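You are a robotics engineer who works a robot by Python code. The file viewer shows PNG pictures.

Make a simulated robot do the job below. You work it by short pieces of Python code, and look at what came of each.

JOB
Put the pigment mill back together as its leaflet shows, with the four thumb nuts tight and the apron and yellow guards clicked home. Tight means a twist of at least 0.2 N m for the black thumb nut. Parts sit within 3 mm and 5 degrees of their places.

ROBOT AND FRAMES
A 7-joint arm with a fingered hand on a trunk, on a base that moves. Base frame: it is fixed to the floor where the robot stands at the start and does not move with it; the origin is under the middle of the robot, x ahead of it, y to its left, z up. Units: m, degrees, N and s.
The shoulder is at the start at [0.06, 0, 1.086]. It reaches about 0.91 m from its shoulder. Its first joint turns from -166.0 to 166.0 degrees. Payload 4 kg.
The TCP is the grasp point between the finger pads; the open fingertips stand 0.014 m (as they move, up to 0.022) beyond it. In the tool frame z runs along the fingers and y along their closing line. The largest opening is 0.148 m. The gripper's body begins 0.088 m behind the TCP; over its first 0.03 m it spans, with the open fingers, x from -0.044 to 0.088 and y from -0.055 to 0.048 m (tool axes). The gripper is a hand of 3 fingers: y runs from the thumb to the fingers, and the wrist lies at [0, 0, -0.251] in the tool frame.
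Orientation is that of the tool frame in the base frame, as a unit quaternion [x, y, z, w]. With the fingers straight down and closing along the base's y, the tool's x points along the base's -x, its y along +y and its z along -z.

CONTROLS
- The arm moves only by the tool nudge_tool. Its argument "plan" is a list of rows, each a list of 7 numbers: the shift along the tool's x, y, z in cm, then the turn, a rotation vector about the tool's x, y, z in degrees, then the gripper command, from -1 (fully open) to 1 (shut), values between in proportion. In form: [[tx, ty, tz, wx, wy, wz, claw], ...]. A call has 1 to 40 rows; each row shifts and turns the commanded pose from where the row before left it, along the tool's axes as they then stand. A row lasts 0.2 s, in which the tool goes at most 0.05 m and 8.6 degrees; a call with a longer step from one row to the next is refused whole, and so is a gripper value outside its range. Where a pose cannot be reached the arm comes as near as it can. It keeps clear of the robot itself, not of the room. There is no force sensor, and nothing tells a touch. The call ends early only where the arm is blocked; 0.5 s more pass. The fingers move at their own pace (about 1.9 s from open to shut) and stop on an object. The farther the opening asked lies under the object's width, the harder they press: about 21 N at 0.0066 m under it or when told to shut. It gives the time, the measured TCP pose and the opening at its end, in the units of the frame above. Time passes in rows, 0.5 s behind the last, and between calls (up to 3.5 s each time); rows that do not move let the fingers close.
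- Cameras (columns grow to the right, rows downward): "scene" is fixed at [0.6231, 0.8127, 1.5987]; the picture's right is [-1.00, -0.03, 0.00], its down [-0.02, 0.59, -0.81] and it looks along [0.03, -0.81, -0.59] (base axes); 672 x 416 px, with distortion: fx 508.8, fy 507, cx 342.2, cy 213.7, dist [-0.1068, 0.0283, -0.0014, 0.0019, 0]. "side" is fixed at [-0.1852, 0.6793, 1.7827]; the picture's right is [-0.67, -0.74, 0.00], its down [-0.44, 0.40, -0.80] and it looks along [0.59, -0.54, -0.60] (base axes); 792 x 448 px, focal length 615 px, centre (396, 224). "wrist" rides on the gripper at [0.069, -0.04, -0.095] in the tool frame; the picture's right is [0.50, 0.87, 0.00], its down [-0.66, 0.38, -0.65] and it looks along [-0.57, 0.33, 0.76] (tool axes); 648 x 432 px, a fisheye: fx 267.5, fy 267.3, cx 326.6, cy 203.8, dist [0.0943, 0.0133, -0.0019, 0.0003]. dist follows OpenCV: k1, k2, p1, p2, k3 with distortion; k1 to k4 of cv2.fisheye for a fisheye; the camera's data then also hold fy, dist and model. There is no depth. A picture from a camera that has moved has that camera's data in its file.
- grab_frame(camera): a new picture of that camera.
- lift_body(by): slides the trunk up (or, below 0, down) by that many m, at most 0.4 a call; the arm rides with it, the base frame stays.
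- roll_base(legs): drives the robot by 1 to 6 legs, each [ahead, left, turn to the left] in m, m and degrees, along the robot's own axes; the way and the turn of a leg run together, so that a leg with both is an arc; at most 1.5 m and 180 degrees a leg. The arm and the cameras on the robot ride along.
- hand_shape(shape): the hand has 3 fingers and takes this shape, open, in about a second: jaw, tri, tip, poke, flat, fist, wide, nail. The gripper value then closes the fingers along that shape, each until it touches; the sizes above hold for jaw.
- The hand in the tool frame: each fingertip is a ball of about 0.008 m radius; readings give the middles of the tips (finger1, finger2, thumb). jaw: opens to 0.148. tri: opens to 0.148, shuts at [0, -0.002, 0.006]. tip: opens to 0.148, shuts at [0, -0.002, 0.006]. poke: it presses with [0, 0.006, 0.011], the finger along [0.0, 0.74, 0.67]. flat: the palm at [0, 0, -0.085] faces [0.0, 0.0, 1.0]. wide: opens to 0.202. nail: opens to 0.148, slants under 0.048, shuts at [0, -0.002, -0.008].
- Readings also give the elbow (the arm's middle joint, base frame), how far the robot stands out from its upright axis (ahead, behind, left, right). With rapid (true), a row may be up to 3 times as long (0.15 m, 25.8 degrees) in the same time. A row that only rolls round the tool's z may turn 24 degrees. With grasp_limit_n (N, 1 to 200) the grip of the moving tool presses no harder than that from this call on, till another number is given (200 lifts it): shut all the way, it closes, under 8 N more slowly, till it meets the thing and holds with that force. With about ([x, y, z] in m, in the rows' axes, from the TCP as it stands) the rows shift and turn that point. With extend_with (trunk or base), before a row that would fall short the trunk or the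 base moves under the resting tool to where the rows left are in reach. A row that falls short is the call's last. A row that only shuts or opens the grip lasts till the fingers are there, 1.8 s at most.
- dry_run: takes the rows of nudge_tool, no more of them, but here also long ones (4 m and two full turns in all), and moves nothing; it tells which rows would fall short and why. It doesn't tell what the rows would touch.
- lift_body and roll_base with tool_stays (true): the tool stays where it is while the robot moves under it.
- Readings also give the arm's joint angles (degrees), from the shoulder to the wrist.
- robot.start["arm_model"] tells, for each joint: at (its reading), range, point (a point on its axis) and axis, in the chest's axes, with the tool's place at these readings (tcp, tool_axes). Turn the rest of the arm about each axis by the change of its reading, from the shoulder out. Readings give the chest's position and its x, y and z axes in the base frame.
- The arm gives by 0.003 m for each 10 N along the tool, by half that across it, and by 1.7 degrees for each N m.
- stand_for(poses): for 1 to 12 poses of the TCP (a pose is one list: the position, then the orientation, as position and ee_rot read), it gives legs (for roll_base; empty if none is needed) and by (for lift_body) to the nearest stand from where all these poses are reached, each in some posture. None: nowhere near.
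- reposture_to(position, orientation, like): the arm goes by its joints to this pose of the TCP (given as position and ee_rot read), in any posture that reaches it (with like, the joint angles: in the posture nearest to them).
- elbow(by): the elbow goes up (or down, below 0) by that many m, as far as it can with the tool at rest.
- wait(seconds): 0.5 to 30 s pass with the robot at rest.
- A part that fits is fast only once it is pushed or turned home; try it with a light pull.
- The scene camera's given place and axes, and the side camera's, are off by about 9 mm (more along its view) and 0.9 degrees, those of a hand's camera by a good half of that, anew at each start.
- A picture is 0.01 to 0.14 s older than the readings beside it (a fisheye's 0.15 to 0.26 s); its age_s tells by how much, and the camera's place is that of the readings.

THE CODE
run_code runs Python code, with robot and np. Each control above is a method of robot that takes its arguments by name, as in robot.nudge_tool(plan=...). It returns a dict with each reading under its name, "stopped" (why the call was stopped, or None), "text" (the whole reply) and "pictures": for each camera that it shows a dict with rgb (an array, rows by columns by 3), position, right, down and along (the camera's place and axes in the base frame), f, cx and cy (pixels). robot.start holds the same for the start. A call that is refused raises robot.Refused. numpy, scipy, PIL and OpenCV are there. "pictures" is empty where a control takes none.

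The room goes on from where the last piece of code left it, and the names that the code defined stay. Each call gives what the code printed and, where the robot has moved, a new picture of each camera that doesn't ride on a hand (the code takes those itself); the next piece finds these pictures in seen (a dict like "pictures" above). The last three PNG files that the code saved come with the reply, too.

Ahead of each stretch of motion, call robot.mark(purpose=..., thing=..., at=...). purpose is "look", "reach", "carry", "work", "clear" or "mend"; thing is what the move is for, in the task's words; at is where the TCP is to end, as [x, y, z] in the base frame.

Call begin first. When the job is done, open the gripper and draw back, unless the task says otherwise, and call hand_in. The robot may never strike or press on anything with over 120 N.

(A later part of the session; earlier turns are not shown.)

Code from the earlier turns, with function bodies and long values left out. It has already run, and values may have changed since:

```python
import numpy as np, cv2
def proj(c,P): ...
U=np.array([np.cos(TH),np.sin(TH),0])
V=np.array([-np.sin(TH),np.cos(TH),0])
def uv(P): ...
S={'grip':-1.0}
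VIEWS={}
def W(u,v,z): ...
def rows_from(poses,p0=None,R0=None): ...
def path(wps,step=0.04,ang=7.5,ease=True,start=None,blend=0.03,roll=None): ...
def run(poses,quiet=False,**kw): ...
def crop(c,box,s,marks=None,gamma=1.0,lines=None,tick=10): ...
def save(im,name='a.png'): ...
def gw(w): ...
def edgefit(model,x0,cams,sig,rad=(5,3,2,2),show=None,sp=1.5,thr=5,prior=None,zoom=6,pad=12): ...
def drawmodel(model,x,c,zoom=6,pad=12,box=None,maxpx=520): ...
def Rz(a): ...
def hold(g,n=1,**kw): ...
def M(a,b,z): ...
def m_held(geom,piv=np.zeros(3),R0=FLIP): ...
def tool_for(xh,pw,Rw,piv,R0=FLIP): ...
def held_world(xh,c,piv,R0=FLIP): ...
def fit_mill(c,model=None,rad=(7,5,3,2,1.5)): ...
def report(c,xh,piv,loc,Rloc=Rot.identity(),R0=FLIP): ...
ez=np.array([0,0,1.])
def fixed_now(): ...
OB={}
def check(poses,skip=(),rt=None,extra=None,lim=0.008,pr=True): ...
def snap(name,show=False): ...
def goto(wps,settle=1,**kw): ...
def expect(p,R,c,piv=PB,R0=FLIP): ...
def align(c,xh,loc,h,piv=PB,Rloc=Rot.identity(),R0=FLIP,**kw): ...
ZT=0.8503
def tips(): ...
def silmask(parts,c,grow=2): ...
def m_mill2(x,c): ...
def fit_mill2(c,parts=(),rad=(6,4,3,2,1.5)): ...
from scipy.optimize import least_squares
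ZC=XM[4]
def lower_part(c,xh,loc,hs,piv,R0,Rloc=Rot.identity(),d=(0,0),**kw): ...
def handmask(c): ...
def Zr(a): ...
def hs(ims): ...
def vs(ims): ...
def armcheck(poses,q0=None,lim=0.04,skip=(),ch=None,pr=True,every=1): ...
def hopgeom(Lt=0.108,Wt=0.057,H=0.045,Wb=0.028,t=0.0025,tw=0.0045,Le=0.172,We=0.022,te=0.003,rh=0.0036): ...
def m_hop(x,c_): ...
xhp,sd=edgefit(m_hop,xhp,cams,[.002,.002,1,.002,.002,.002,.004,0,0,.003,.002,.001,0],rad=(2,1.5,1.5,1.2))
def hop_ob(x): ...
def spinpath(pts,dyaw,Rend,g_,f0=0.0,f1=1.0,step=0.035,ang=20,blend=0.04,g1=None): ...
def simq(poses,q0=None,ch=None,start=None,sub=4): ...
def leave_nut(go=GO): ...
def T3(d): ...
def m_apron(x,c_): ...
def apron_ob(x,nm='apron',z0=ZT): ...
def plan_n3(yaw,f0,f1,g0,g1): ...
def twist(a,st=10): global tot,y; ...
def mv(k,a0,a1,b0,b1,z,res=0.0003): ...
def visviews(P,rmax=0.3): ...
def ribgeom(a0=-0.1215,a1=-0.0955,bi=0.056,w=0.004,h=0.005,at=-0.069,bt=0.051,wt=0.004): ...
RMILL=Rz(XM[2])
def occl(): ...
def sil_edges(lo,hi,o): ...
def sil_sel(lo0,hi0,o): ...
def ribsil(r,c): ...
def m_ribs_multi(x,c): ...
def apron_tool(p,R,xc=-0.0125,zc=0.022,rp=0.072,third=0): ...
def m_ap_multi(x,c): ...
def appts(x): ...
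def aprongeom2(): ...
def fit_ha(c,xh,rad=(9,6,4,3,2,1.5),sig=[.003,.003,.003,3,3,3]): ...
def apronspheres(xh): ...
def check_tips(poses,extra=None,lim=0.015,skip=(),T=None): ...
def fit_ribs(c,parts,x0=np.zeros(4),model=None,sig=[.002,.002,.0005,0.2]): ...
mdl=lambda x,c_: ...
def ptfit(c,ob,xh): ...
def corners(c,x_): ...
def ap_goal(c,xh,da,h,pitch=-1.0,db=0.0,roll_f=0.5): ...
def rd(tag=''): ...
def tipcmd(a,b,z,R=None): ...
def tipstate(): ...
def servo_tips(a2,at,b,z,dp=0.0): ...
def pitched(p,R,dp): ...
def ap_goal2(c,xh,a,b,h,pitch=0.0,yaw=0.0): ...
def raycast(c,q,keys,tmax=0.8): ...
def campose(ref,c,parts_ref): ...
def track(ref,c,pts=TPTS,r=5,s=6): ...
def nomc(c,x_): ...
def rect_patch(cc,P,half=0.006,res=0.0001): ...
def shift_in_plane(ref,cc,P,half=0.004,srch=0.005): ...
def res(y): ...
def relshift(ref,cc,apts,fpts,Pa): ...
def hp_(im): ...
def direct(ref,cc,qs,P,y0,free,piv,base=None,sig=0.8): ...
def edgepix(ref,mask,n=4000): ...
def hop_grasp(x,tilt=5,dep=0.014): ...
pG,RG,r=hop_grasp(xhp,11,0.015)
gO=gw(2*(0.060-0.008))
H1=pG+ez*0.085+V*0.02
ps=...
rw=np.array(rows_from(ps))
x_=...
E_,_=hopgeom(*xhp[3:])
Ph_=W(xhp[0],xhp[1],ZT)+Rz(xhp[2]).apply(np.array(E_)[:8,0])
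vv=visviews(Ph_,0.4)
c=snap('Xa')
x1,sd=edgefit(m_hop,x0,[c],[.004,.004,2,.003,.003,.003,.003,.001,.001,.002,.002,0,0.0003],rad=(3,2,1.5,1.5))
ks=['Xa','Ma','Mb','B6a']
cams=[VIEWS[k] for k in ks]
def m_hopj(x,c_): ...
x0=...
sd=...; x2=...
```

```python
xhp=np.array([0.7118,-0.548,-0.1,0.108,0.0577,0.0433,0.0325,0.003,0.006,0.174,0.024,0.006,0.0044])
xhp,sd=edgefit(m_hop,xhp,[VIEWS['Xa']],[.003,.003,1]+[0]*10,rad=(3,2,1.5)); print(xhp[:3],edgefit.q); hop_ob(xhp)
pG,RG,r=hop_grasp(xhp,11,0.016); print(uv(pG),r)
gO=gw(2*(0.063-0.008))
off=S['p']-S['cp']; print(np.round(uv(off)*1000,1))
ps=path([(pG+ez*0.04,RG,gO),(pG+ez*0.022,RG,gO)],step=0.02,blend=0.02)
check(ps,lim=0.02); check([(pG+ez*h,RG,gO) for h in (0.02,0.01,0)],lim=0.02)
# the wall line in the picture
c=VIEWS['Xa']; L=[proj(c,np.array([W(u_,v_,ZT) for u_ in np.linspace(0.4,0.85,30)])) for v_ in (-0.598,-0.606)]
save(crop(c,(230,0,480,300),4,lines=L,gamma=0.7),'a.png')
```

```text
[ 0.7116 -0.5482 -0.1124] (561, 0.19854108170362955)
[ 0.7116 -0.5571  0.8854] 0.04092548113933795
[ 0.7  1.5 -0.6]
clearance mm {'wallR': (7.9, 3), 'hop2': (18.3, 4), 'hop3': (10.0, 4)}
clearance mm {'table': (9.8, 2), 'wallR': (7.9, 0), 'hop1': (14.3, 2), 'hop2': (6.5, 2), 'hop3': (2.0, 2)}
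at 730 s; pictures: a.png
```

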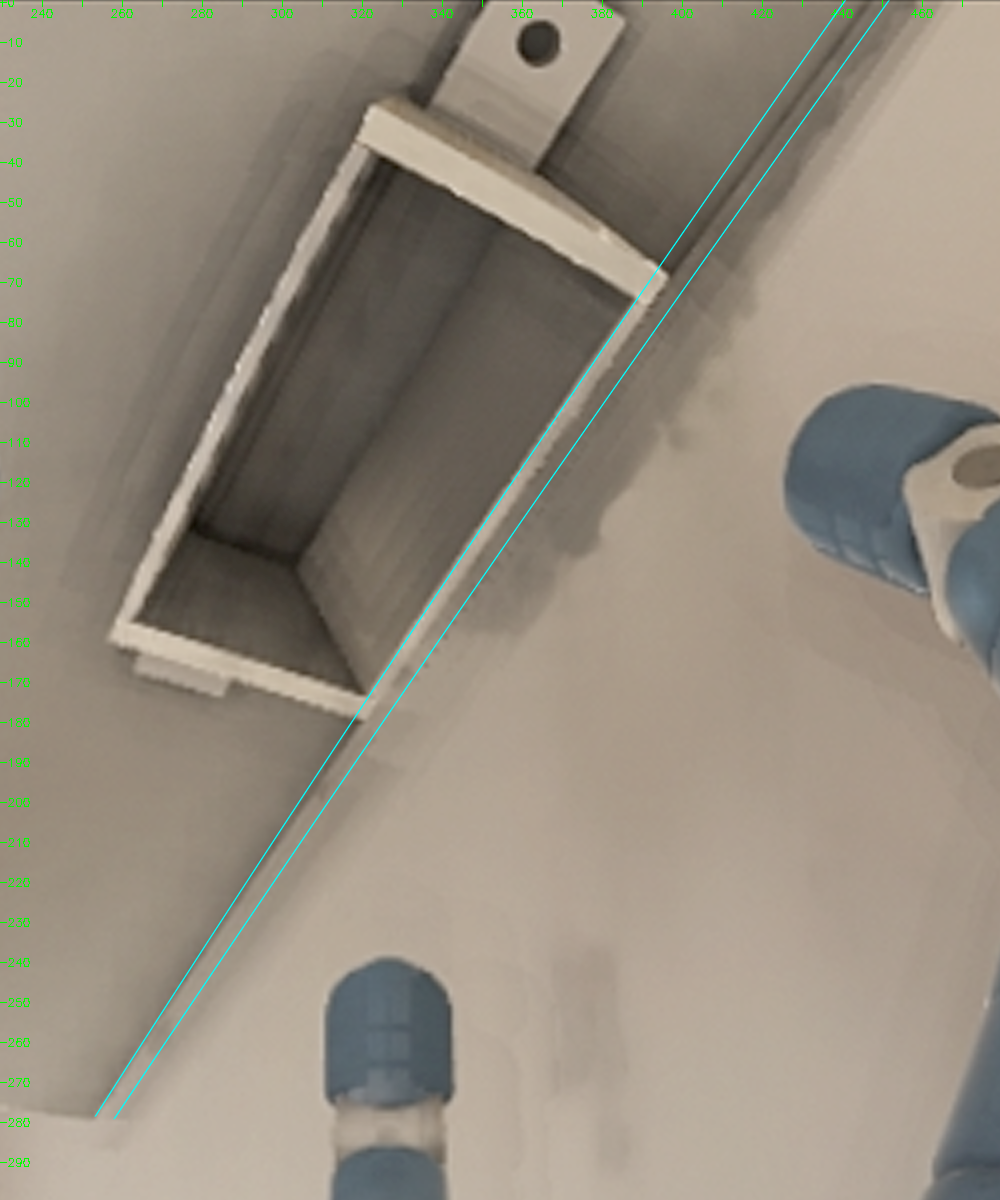

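```python
pGc=pG-V*0.001
goto([(pGc+ez*0.04,RG,gO),(pGc,RG,gO)],step=0.018,blend=0.02,settle=1)
c=snap('Xb'); print(tips())
x_,sd=edgefit(m_hop,xhp,[c],[.003,.003,1]+[0]*10,rad=(4,3,2,1.5)); print(x_[:3],edgefit.q)
save([crop(c,(0,0,648,432),1.5,tick=50),drawmodel(m_hop,x_,c,4,maxpx=950)],'a.png')
```

```text
t 731.6 stop None p [ 0.8347 -0.3449  0.8842] err mm [-0.8  1.3 -1.2] deg [-0.04  0.25  0.31] w 0.1074 q [9.2, 50.4, -31.0, 62.1, 14.8, 67.3, 55.8] trunk [-0.434, 0.156]
[[53.5, 30.3, 6.3], [-53.5, 30.9, 5.7], [-0.4, -61.4, 6.0]]
[ 0.7112 -0.548  -0.163 ] (632, 0.3721247129472396)
at 732 s; pictures: scene, side, a.png
```

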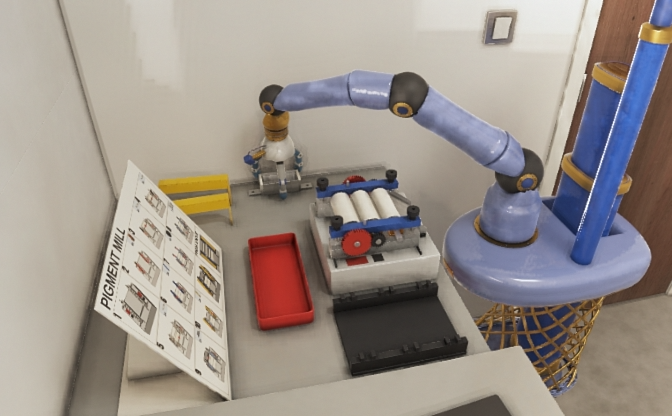

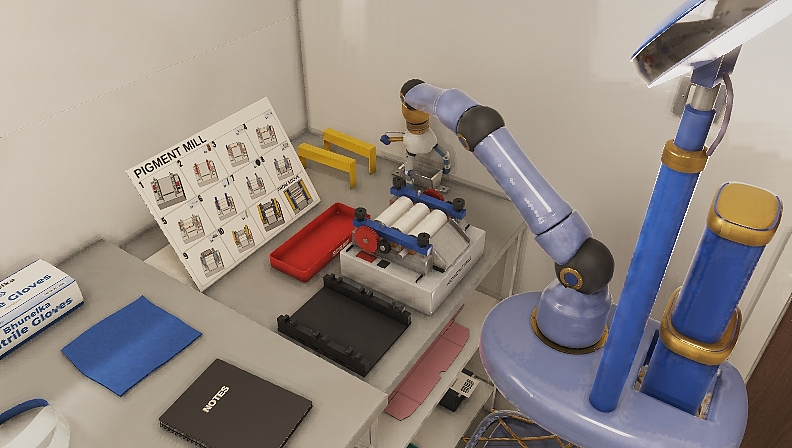

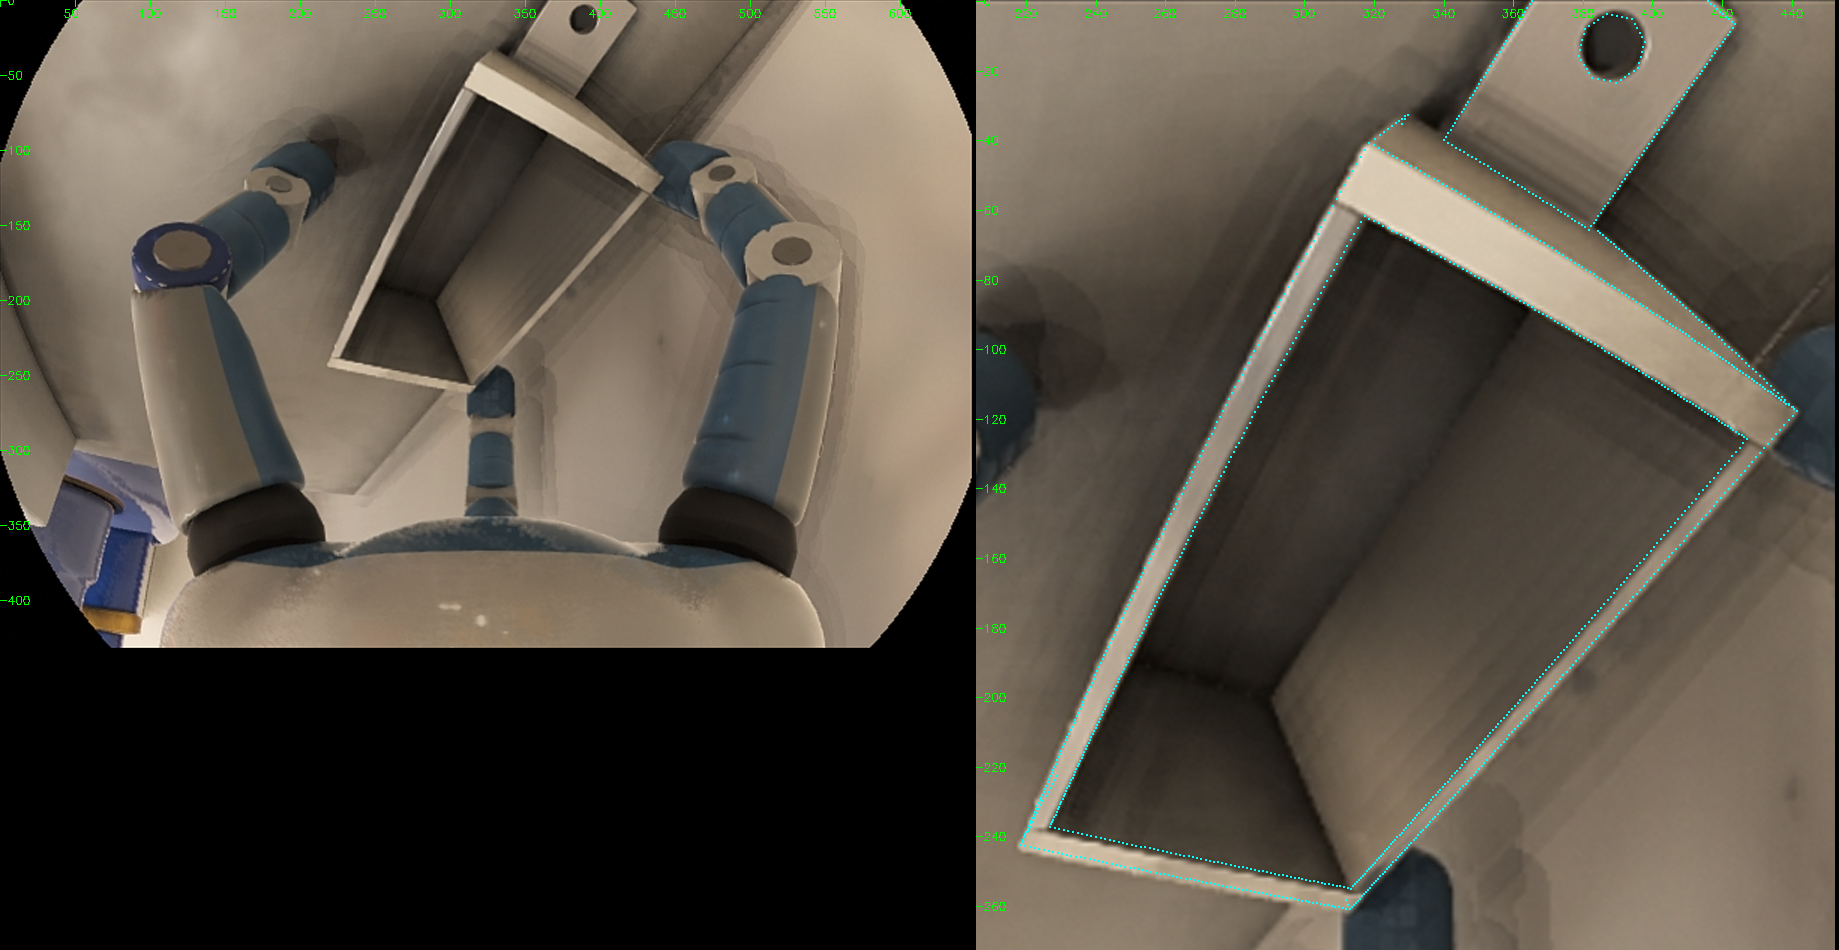

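```python
hold(1.0,2,grasp_limit_n=12)
c=snap('Xc'); print(tips())
PH_=np.array([0,0,0.027]); RH0=S['R'].inv()*Rz(x_[2]); HG=hopgeom(*xhp[3:]); m_hh=m_held(HG,PH_,RH0)
xh=expect(W(x_[0],x_[1],ZT),Rz(x_[2]),c,PH_,RH0)
xh2,sd=edgefit(m_hh,xh,[c],[.003,.003,.003,2,2,2],rad=(8,5,3,2,1.5)); print(xh,xh2,edgefit.q)
save([crop(c,(0,0,648,432),1.5,tick=50),drawmodel(m_hh,xh2,c,4,maxpx=950)],'a.png')
```

```text
t 734.1 stop None p [ 0.8348 -0.3451  0.8844] err mm [-0.7  1.1 -1. ] deg [-0.04  0.25  0.31] w 0.0635 q [9.2, 50.4, -31.0, 62.1, 14.8, 67.3, 55.8] trunk [-0.434, 0.156]
[[28.5, 17.8, 6.4], [-28.9, 16.9, 6.8], [0.7, -45.7, 6.5]]
[ 0.0001 -0.0098  0.0057 -0.0108  0.0784 -0.0943] [-0.0001 -0.0092  0.0055 -0.6626 -0.8563 -0.5389] (445, 0.1984519503598542)
at 734 s; pictures: scene, side, a.png
```

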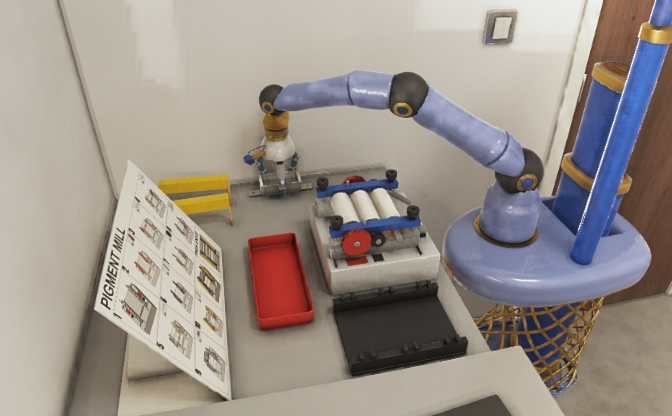

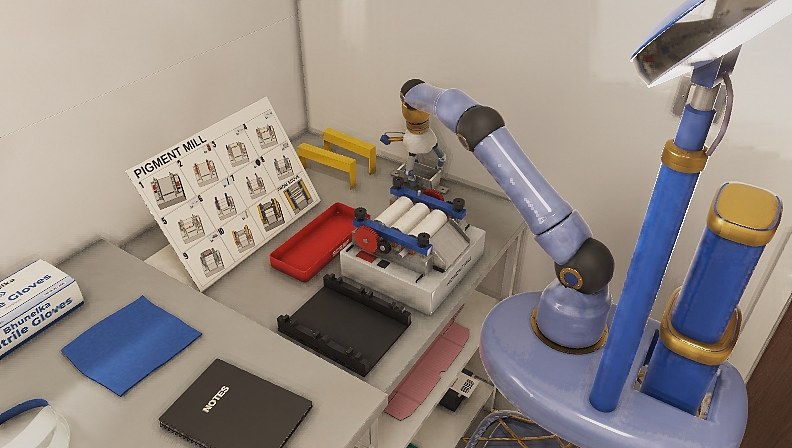

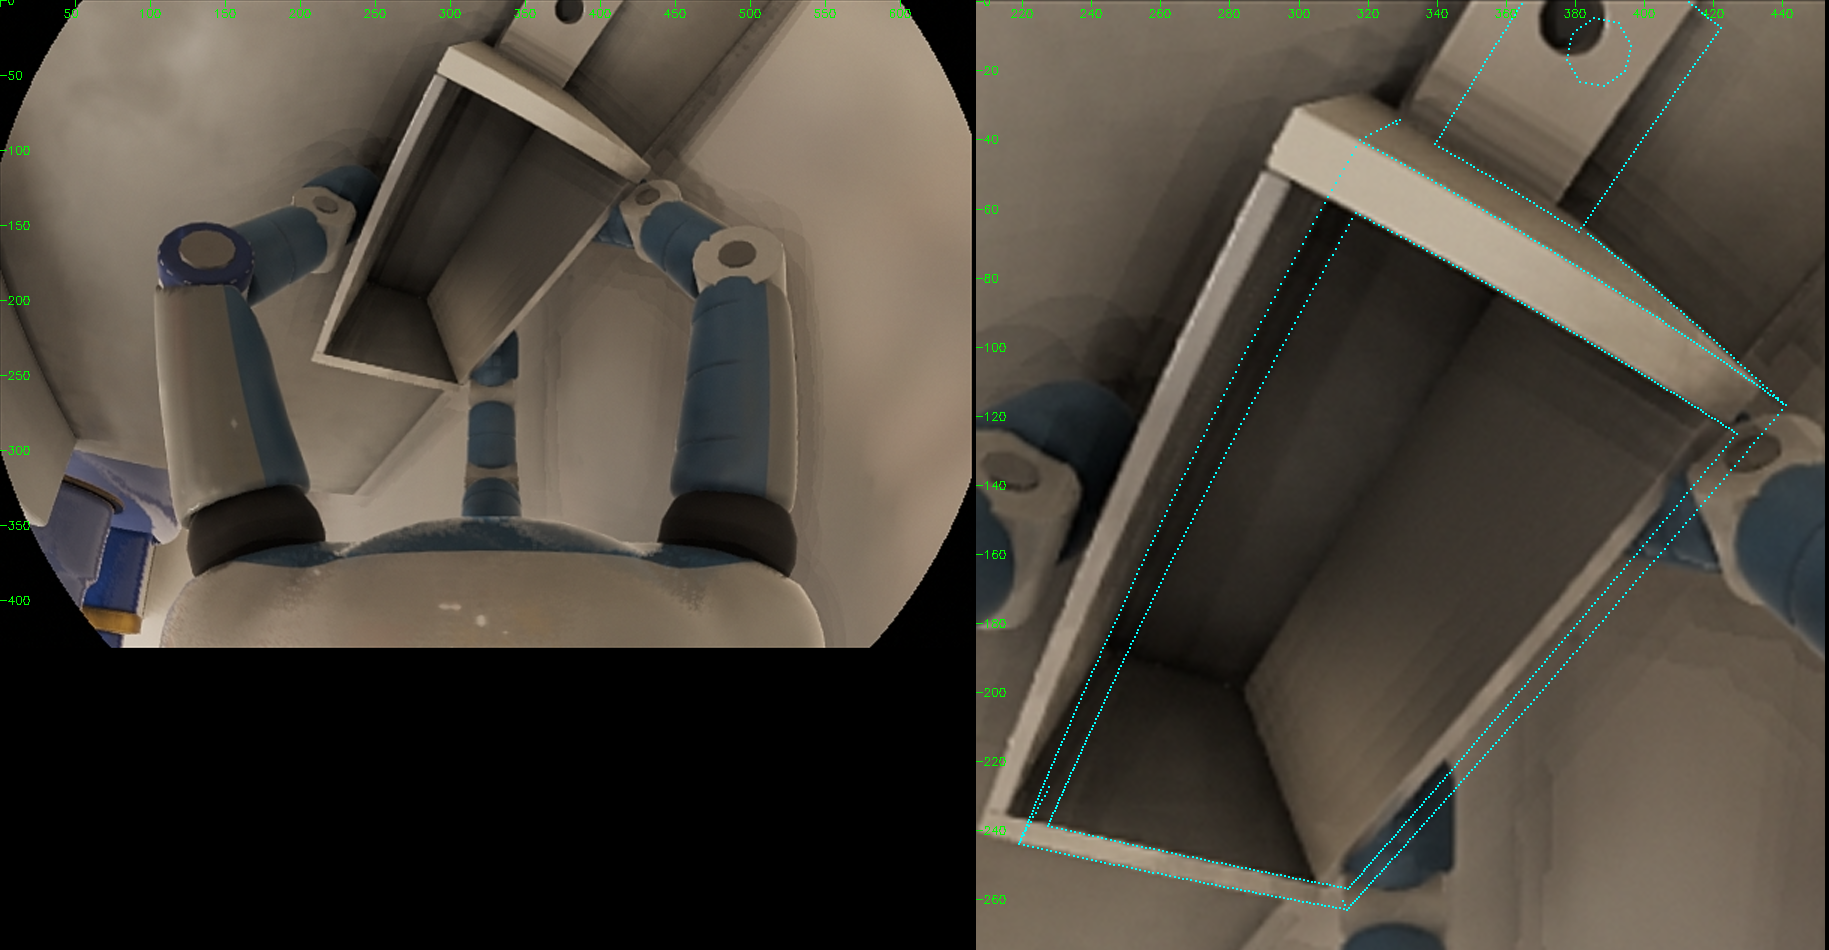

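```python
c=snap('Xc'); print(tips())
xh=xh+[0,-0.0058,0,0,0,0]
xh,sd=edgefit(m_hh,xh,[c],[.003,.003,.003,2,2,2],rad=(6,4,3,2,1.5)); print(xh,edgefit.q)
save([drawmodel(m_hh,xh,c,4,maxpx=950)],'a.png')
LH=np.array([0.0225,0,ZC+0.029]); RLH=Zr(90)
pH,RH=tool_for(xh,M(0.0225,0,ZC+0.029),RMILL*RLH,PH_,RH0); print(uv(pH),np.round(uv(RH.apply([0,0,1])),2))
pw,Rw=held_world(xh,c,PH_,RH0)
Pl=np.array([[x,y,z] for x in np.linspace(-0.05,0.05,6) for y,z in ((-0.012,0.004),(0.012,0.004),(-0.025,0.04),(0.025,0.04))]+[[s*x,y,0.004] for s in(-1,1) for x in (0.065,0.083) for y in(-0.008,0.008)])
EX=(c['Rt'].inv().apply(pw+Rw.apply(Pl)-c['P']),np.full(len(Pl),0.004))
for k in [k for k in OB if k.startswith('hop')]: OB.pop(k)
ps=spinpath([S['cp']+ez*0.05+V*0.012,W(0.70,-0.47,1.07),pH+ez*0.07-V*0.08+U*0.03,pH+ez*0.06,pH+ez*0.03],90,RH,1.0,f0=0.2,f1=0.85,blend=0.06,ang=7.5,step=0.03)
Q,E,e=simq(ps,sub=2); print(len(ps),e,np.round(Q[-1]),E[:,1].min()); check_tips(ps,EX,lim=0.03); armcheck(ps);
print(OB['pinL'],OB['pinR'])
```

```text
[[28.5, 17.8, 6.4], [-28.9, 16.9, 6.8], [0.7, -45.7, 6.5]]
[ 0.0005 -0.0152  0.0033 -1.6853  0.1165 -0.4822] (572, 0.17807881369337902)
[ 0.5969 -0.2394  1.0204] [ 0.16 -0.01 -0.99]
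20 9.463640544679502e-07 [-14.   4. -11.  99.  -0.  68.   4.] -0.32588938755632185
clearance mm {'table': (16.1, 0), 'wallR': (17.9, 0), 'seatR0_g1': (25.0, 19), 'seatR1_g-1': (25.0, 19), 'barLs': (30.0, 19), 'pinL': (17.2, 19), 'pinR': (17.7, 19)}
arm clearance {} ik err mm 0.0 q end [-14.   4. -11.  99.  -0.  68.   4.]
(array([ 0.5841, -0.0067,  0.    ]), Rotation.from_matrix(array([[ 0.9661, -0.2583,  0.    ],
                            [ 0.2583,  0.9661,  0.    ],
                            [ 0.    ,  0.    ,  1.    ]])), array([ 0.0195, -0.003 ,  0.9877]), array([0.0255, 0.003 , 1.0017])) (array([ 0.6034, -0.0791,  0.    ]), Rotation.from_matrix(array([[ 0.9661, -0.2583,  0.    ],
                            [ 0.2583,  0.9661,  0.    ],
                            [ 0.    ,  0.    ,  1.    ]])), array([ 0.0195, -0.078 ,  0.9877]), array([ 0.0255, -0.072 ,  1.0012]))
at 734 s; pictures: a.png
```

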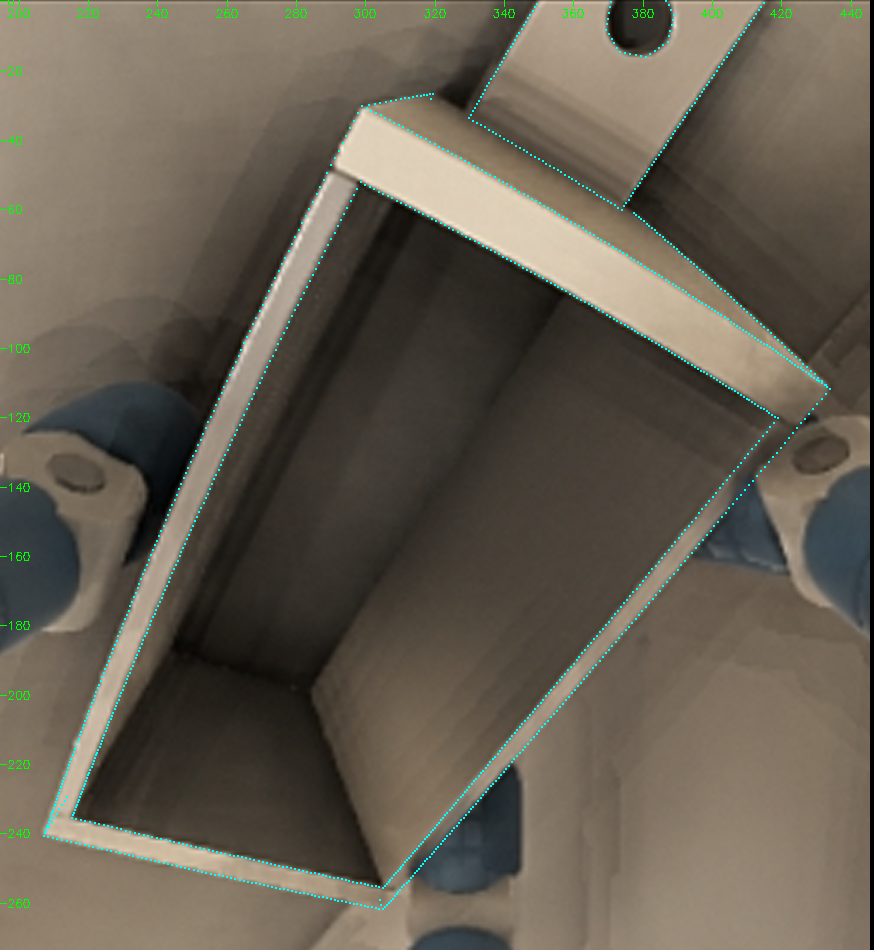

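```python
robot.mark(purpose='carry',thing='hopper',at=[float(x) for x in pH])
run(ps+[ps[-1]]*2); c=snap('Xd'); print(tips())
xh,sd=edgefit(m_hh,xh,[c],[.003,.003,.003,2,2,2],rad=(6,4,3,2,1.5)); print(xh,edgefit.q)
fit_mill2(c,m_hh(xh,c)); report(c,xh,PH_,LH,RLH,RH0)
im=drawmodel(lambda x,c_:m_mill2(c['xm'],c_),None,c,1.5,box=(0,0,648,432),maxpx=972)
save([im,drawmodel(m_hh,xh,c,3.5,maxpx=900)],'a.png')
```

```text
t 738.7 stop None p [ 0.6396 -0.0684  1.0494] err mm [ 0.3  1.6 -1. ] deg [-0.33 -0.13 -0.12] w 0.046 q [-13.4, 3.7, -9.4, 99.1, -0.8, 68.0, 5.2] trunk [-0.434, 0.156]
[[4.5, 4.6, 6.3], [-5.4, 5.3, 5.9], [0.0, -55.4, 5.9]]
[-0.0001 -0.0156  0.0044 -3.1402  1.5498  0.8583] (353, 0.1779109025583942)
mill [0.2336 0.0305] -0.039206975356848806 1.650285717325992 [ 0.0334 -0.1253] (207, 0.13648861599385886)
part vs seat mm [ 1.41  2.03 26.87] deg [ 1.33 -1.35 -1.12]
at 739 s; pictures: scene, side, a.png
```

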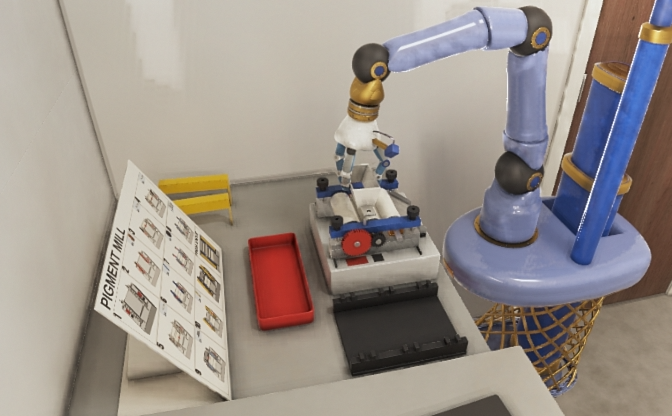

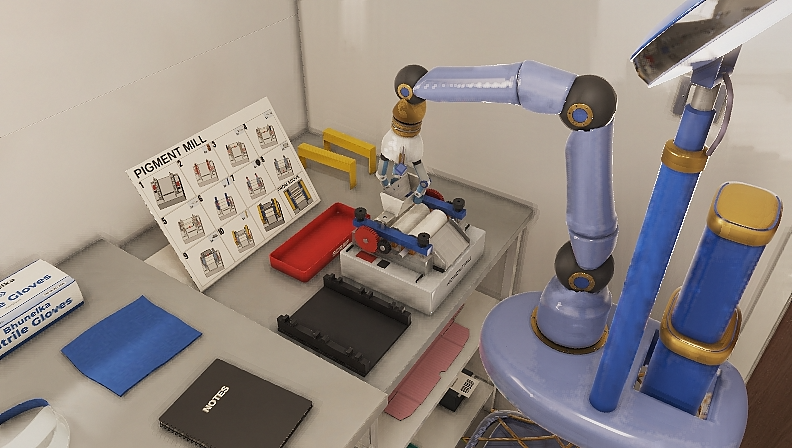

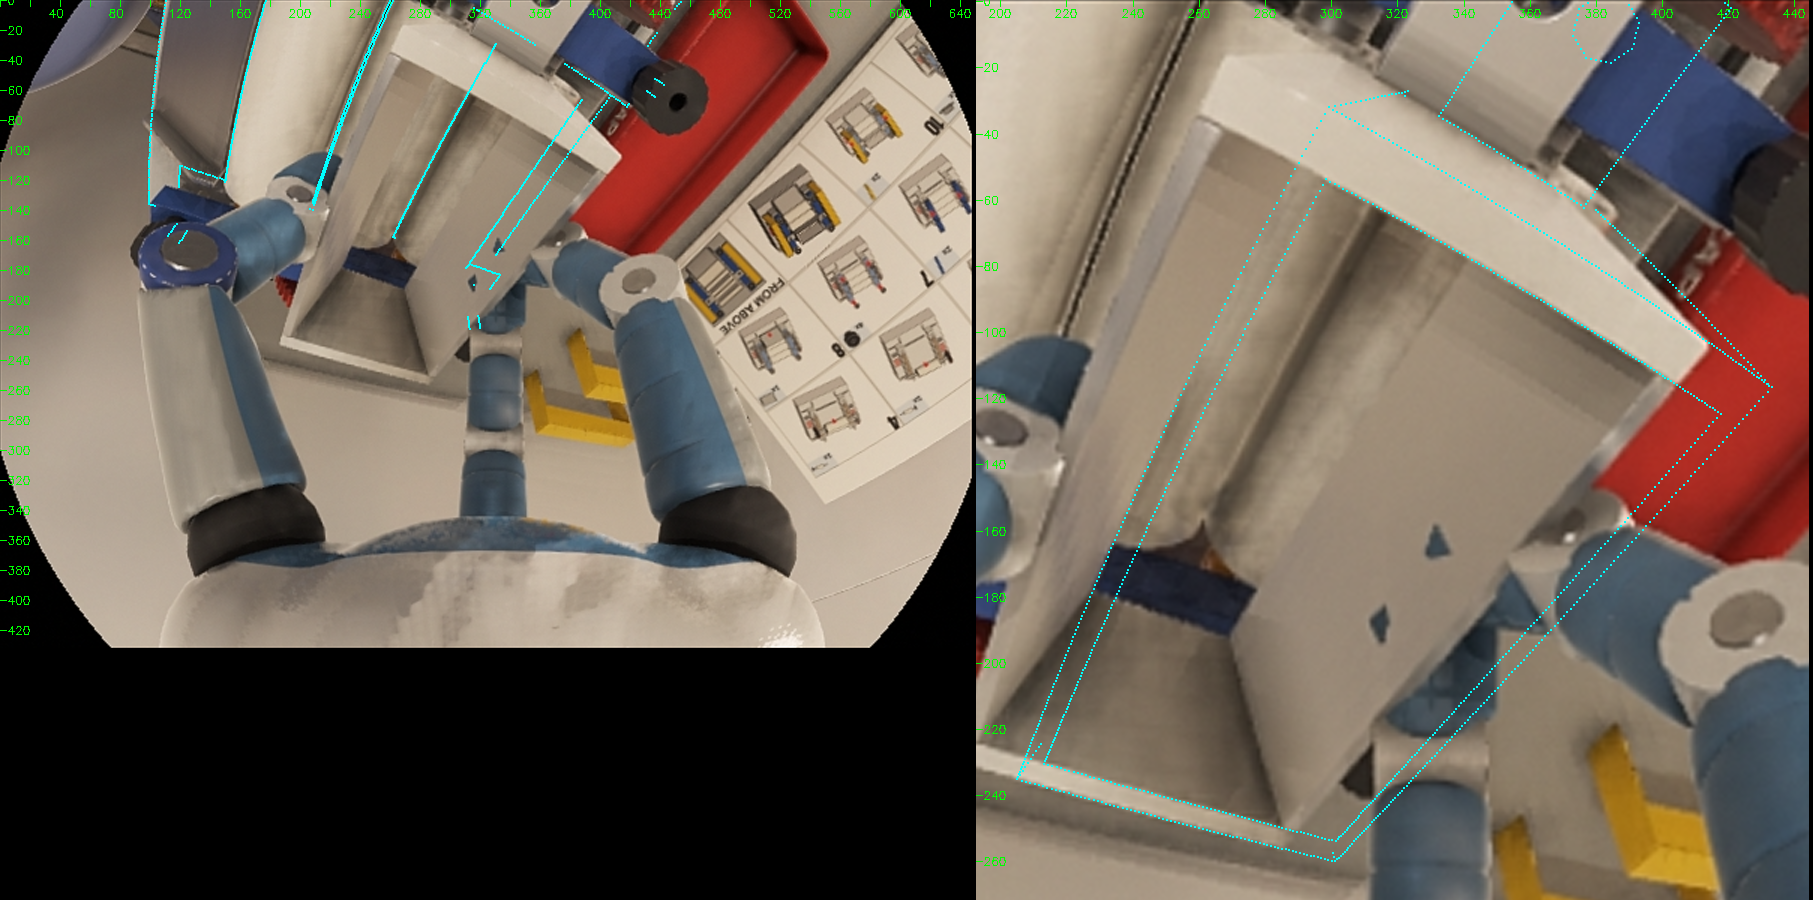

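```python
c=snap('Xd'); print(tips())
Lt,Wt,Hh=xhp[3:6]
HP={'nl':(Lt/2,Wt/2,Hh),'nr':(Lt/2,-Wt/2,Hh),'fl':(-Lt/2,Wt/2,Hh),'fr':(-Lt/2,-Wt/2,Hh),'el':(Lt/2,0.012,0.006),'er':(Lt/2,-0.012,0.006)}
def pnp(c,ob,x0,PTS,piv,R0):
    def res(y):
        p,R=held_world(y,c,piv,R0); return np.concatenate([(proj(c,p+R.apply(PTS[k]))[0]-q) for k,q in ob.items()])
    so=least_squares(res,x0,x_scale=[.001]*3+[1]*3); print(np.round(so.fun,1)); return so.x
xh=pnp(c,{'nl':(268.6,16.6),'nr':(413.7,104.3),'fl':(187.3,228.7),'fr':(285.3,254.7),'el':(314.5,18),'er':(365.5,50)},xh,HP,PH_,RH0); print(xh)
xh,sd=edgefit(m_hh,xh,[c],[.003,.003,.003,2,2,2],rad=(3,2,1.5)); print(xh,sd,edgefit.q)
fit_mill2(c,m_hh(xh,c)); report(c,xh,PH_,LH,RLH,RH0)
im=drawmodel(lambda x,c_:m_mill2(c['xm'],c_),None,c,2.3,box=(60,0,500,350),maxpx=1012)
save([im,drawmodel(m_hh,xh,c,3.5,maxpx=900)],'a.png')
```

```text
[[4.5, 4.6, 6.3], [-5.4, 5.3, 5.9], [0.0, -55.4, 5.9]]
[-0.5 -1.2  3.6  1.1 -0.1 -1.8  0.7 -0.6  0.   2.7 -3.9 -0.5]
[ 0.0008 -0.0254  0.0028 -3.5948  3.1664  1.113 ]
[ 0.     -0.0258  0.003  -3.1674  1.4722  1.038 ] [0.     0.     0.0001 0.1013 0.0509 0.042 ] (514, 0.12245920658563647)
mill [ 0.2277 -0.0045] -0.030207926101161187 1.6149571462762722 [ 0.0255 -0.1134] (209, 0.14268755587108203)
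part vs seat mm [-8.86  2.17 26.6 ] deg [ 1.29 -1.39 -1.32]
at 739 s; pictures: a.png
```

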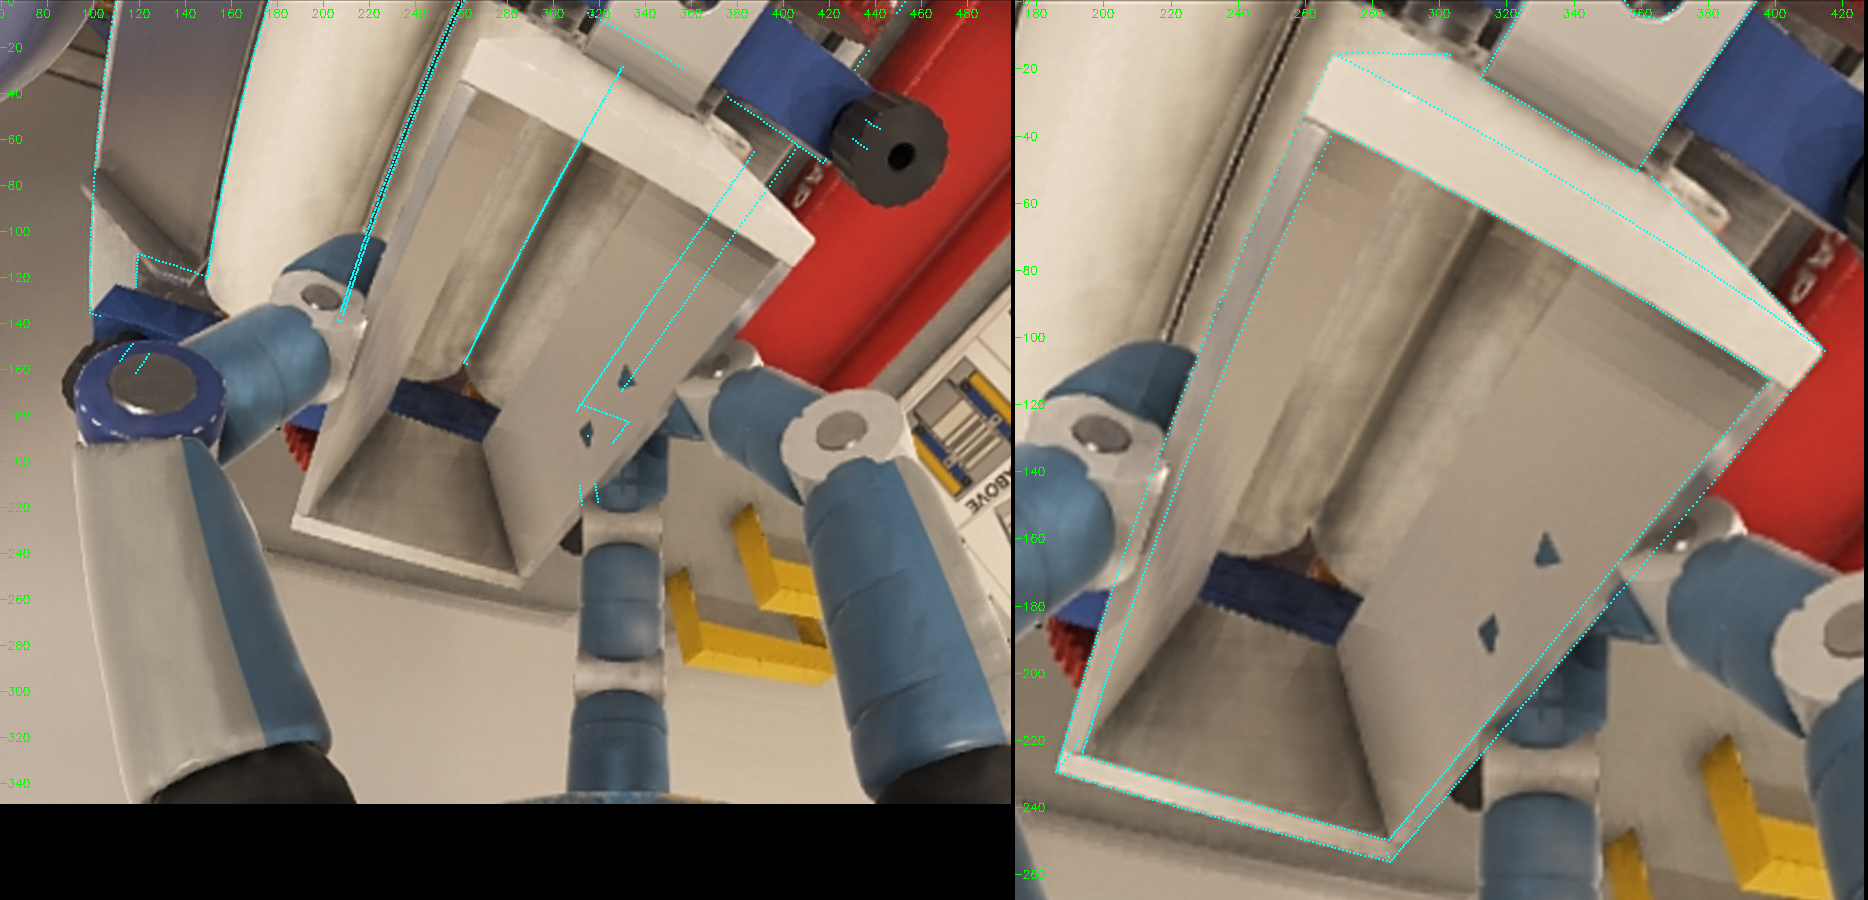

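```python
align(c,xh,LH,0.0175,PH_,RLH,RH0,settle=2)
c=snap('Xe'); print(tips())
xh,sd=edgefit(m_hh,xh,[c],[.003,.003,.003,2,2,2],rad=(4,3,2,1.5)); print(xh,edgefit.q)
def m_mill3(x,c):
    (E,Bx,p,R),=m_mill2(x,c); E=list(E)
    for b in (-0.075,0.075):
        for s in (-1,1):
            E+=[(np.array([-0.094,b+s*0.0115,z]),np.array([0.094,b+s*0.0115,z])) for z in (ZC+0.029,ZC+0.0135)]
    return [(E,Bx,p,R)]
fit_mill2(c,m_hh(xh,c)); report(c,xh,PH_,LH,RLH,RH0)
im=drawmodel(lambda x,c_:m_mill3(c['xm'],c_),None,c,2.3,box=(60,0,500,350),maxpx=1012)
save([im,drawmodel(m_hh,xh,c,3.5,maxpx=900)],'a.png')
cs,cd=fixed_now()
q=proj(cs,M(0.0225,0.075,ZC+0.04)[None])[0]; q2=proj(cd,M(0.0225,0.075,ZC+0.04)[None])[0]
save([crop(cs,(q[0]-35,q[1]-45,q[0]+35,q[1]+25),11),crop(cd,(q2[0]-35,q2[1]-45,q2[0]+35,q2[1]+25),11)],'b.png')
```

```text
t 739.8 stop None p [ 0.647  -0.0673  1.0382] err mm [-1.9  1.1 -2.5] deg [-0.09  0.23  0.02] w 0.046 q [-13.1, 6.7, -9.4, 97.3, -0.9, 68.6, 3.5] trunk [-0.434, 0.156]
[[4.5, 4.6, 6.3], [-5.4, 5.3, 5.9], [0.0, -55.4, 5.9]]
[ 0.     -0.0258  0.003  -3.1375  1.4768  1.0434] (510, 0.12416773409869618)
mill [-1.0446  0.2097] 0.020013441343025407 0.08439682455645103 [-0.0651  0.0116] (206, 0.23593580974798886)
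part vs seat mm [-0.97 -0.27 17.93] deg [0.41 0.15 0.06]
at 740 s; pictures: scene, side, a.png, b.png
```

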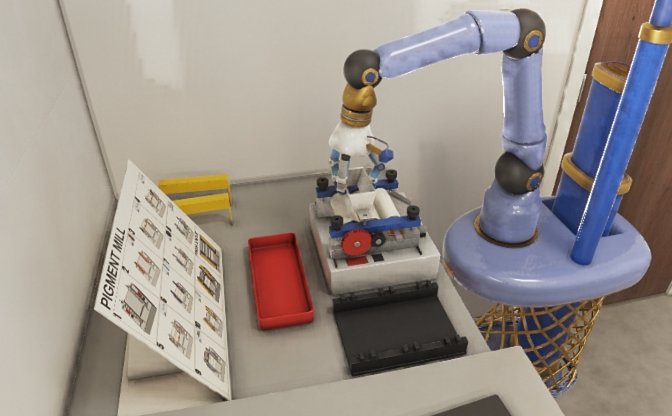

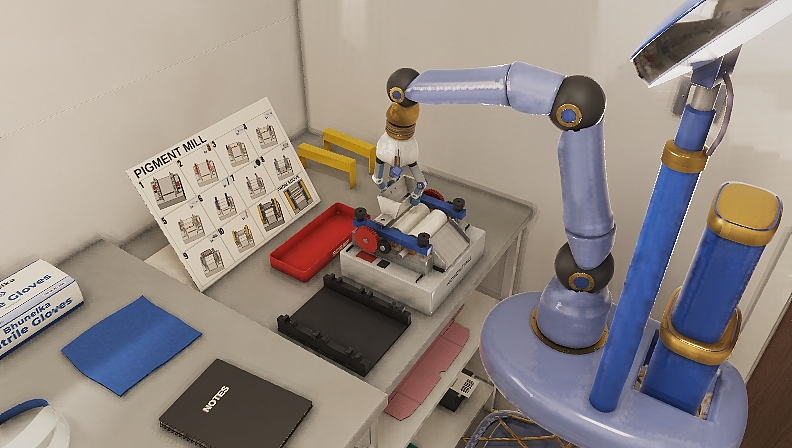

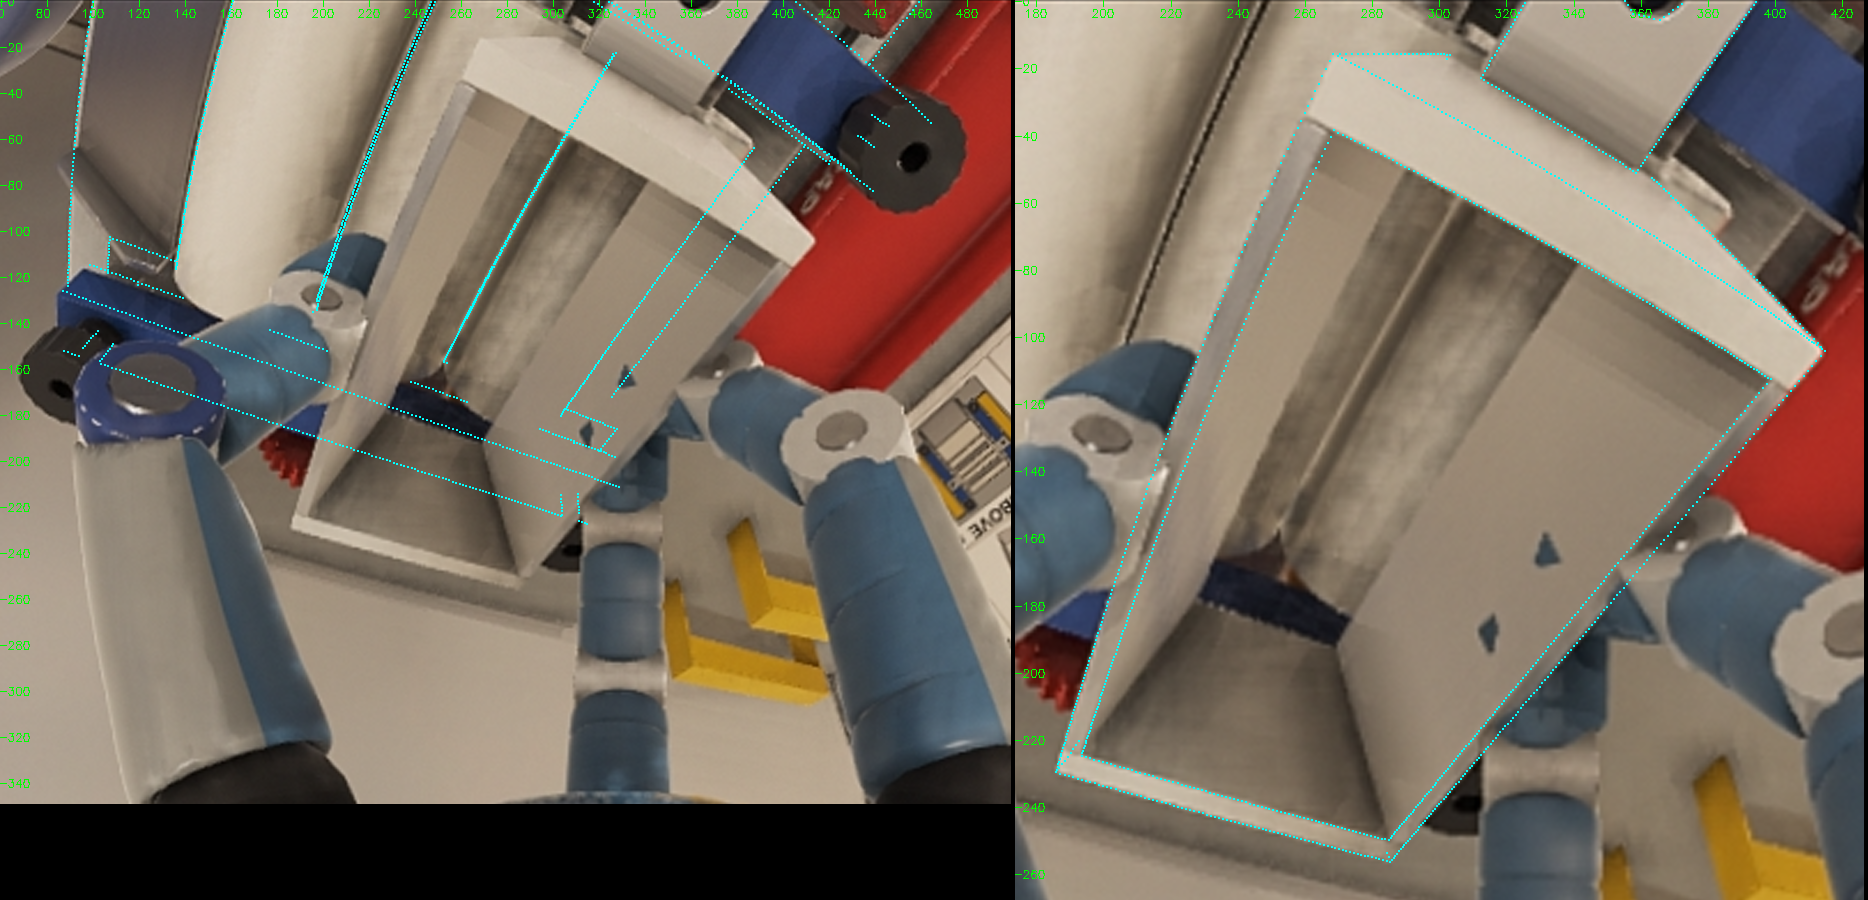

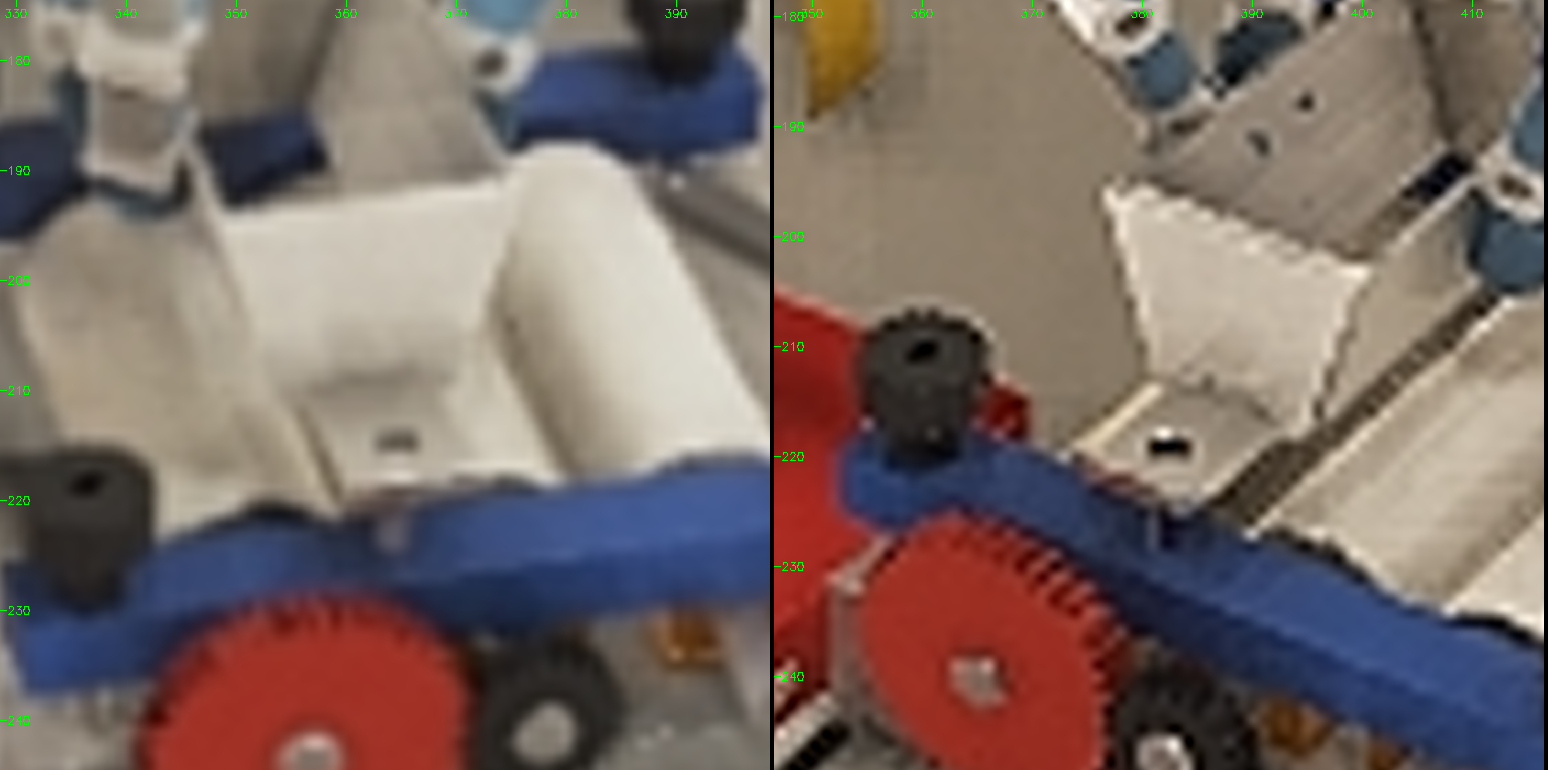

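```python
def fit_m3(c,parts,rad=(5,3,2,1.5)):
    c.pop('hm',None); hm=handmask(c); c['hm']=hm&~silmask(parts,c) if len(parts) else hm; out=fit_mill(c,m_mill3,rad); c['hm']=hm; return out
fit_m3(c,m_hh(xh,c)); d1=report(c,xh,PH_,LH,RLH,RH0)
if np.abs(d1[:2]-[-0.001,-0.0003]).max()<0.0008:
    lower_part(c,xh,LH,[0.0175,0.0165,0.0145,0.012,0.009,0.007,0.007],PH_,RH0,RLH)
    c=snap('Xf'); print(tips())
    xh2,sd=edgefit(m_hh,xh,[c],[.003,.003,.003,2,2,2],rad=(5,3,2,1.5)); print(xh2,edgefit.q)
    fit_m3(c,m_hh(xh2,c)); report(c,xh2,PH_,LH,RLH,RH0)
    im=drawmodel(lambda x,c_:m_mill3(c['xm'],c_),None,c,2.3,box=(60,0,500,350),maxpx=1012)
    save([im,drawmodel(m_hh,xh2,c,3.5,maxpx=900)],'a.png')
```

```text
mill [-0.8551 -0.3163] 0.34082262710400707 0.9891258378293022 [-0.1909  0.0157] (278, 0.26497533220027164)
part vs seat mm [-1.17  0.01 17.02] deg [ 0.54  0.14 -0.26]
t 741.3 stop None p [ 0.6494 -0.065   1.0297] err mm [-0.4  2.7 -1. ] deg [-0.11  0.6  -0.27] w 0.046 q [-13.2, 7.3, -9.3, 98.2, -1.4, 67.2, 3.9] trunk [-0.434, 0.156]
[[4.5, 4.6, 6.3], [-5.4, 5.3, 5.9], [0.0, -55.4, 5.9]]
[ 0.     -0.0258  0.003  -3.1332  1.6516  0.9655] (515, 0.12944685714441442)
mill [0.1155 0.7476] 0.020681045953964472 1.7171889727918996 [-0.1384 -0.0791] (279, 0.2413339288745755)
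part vs seat mm [ 0.26 -0.28  7.43] deg [0.15 0.42 0.18]
at 741 s; pictures: scene, side, a.png
```

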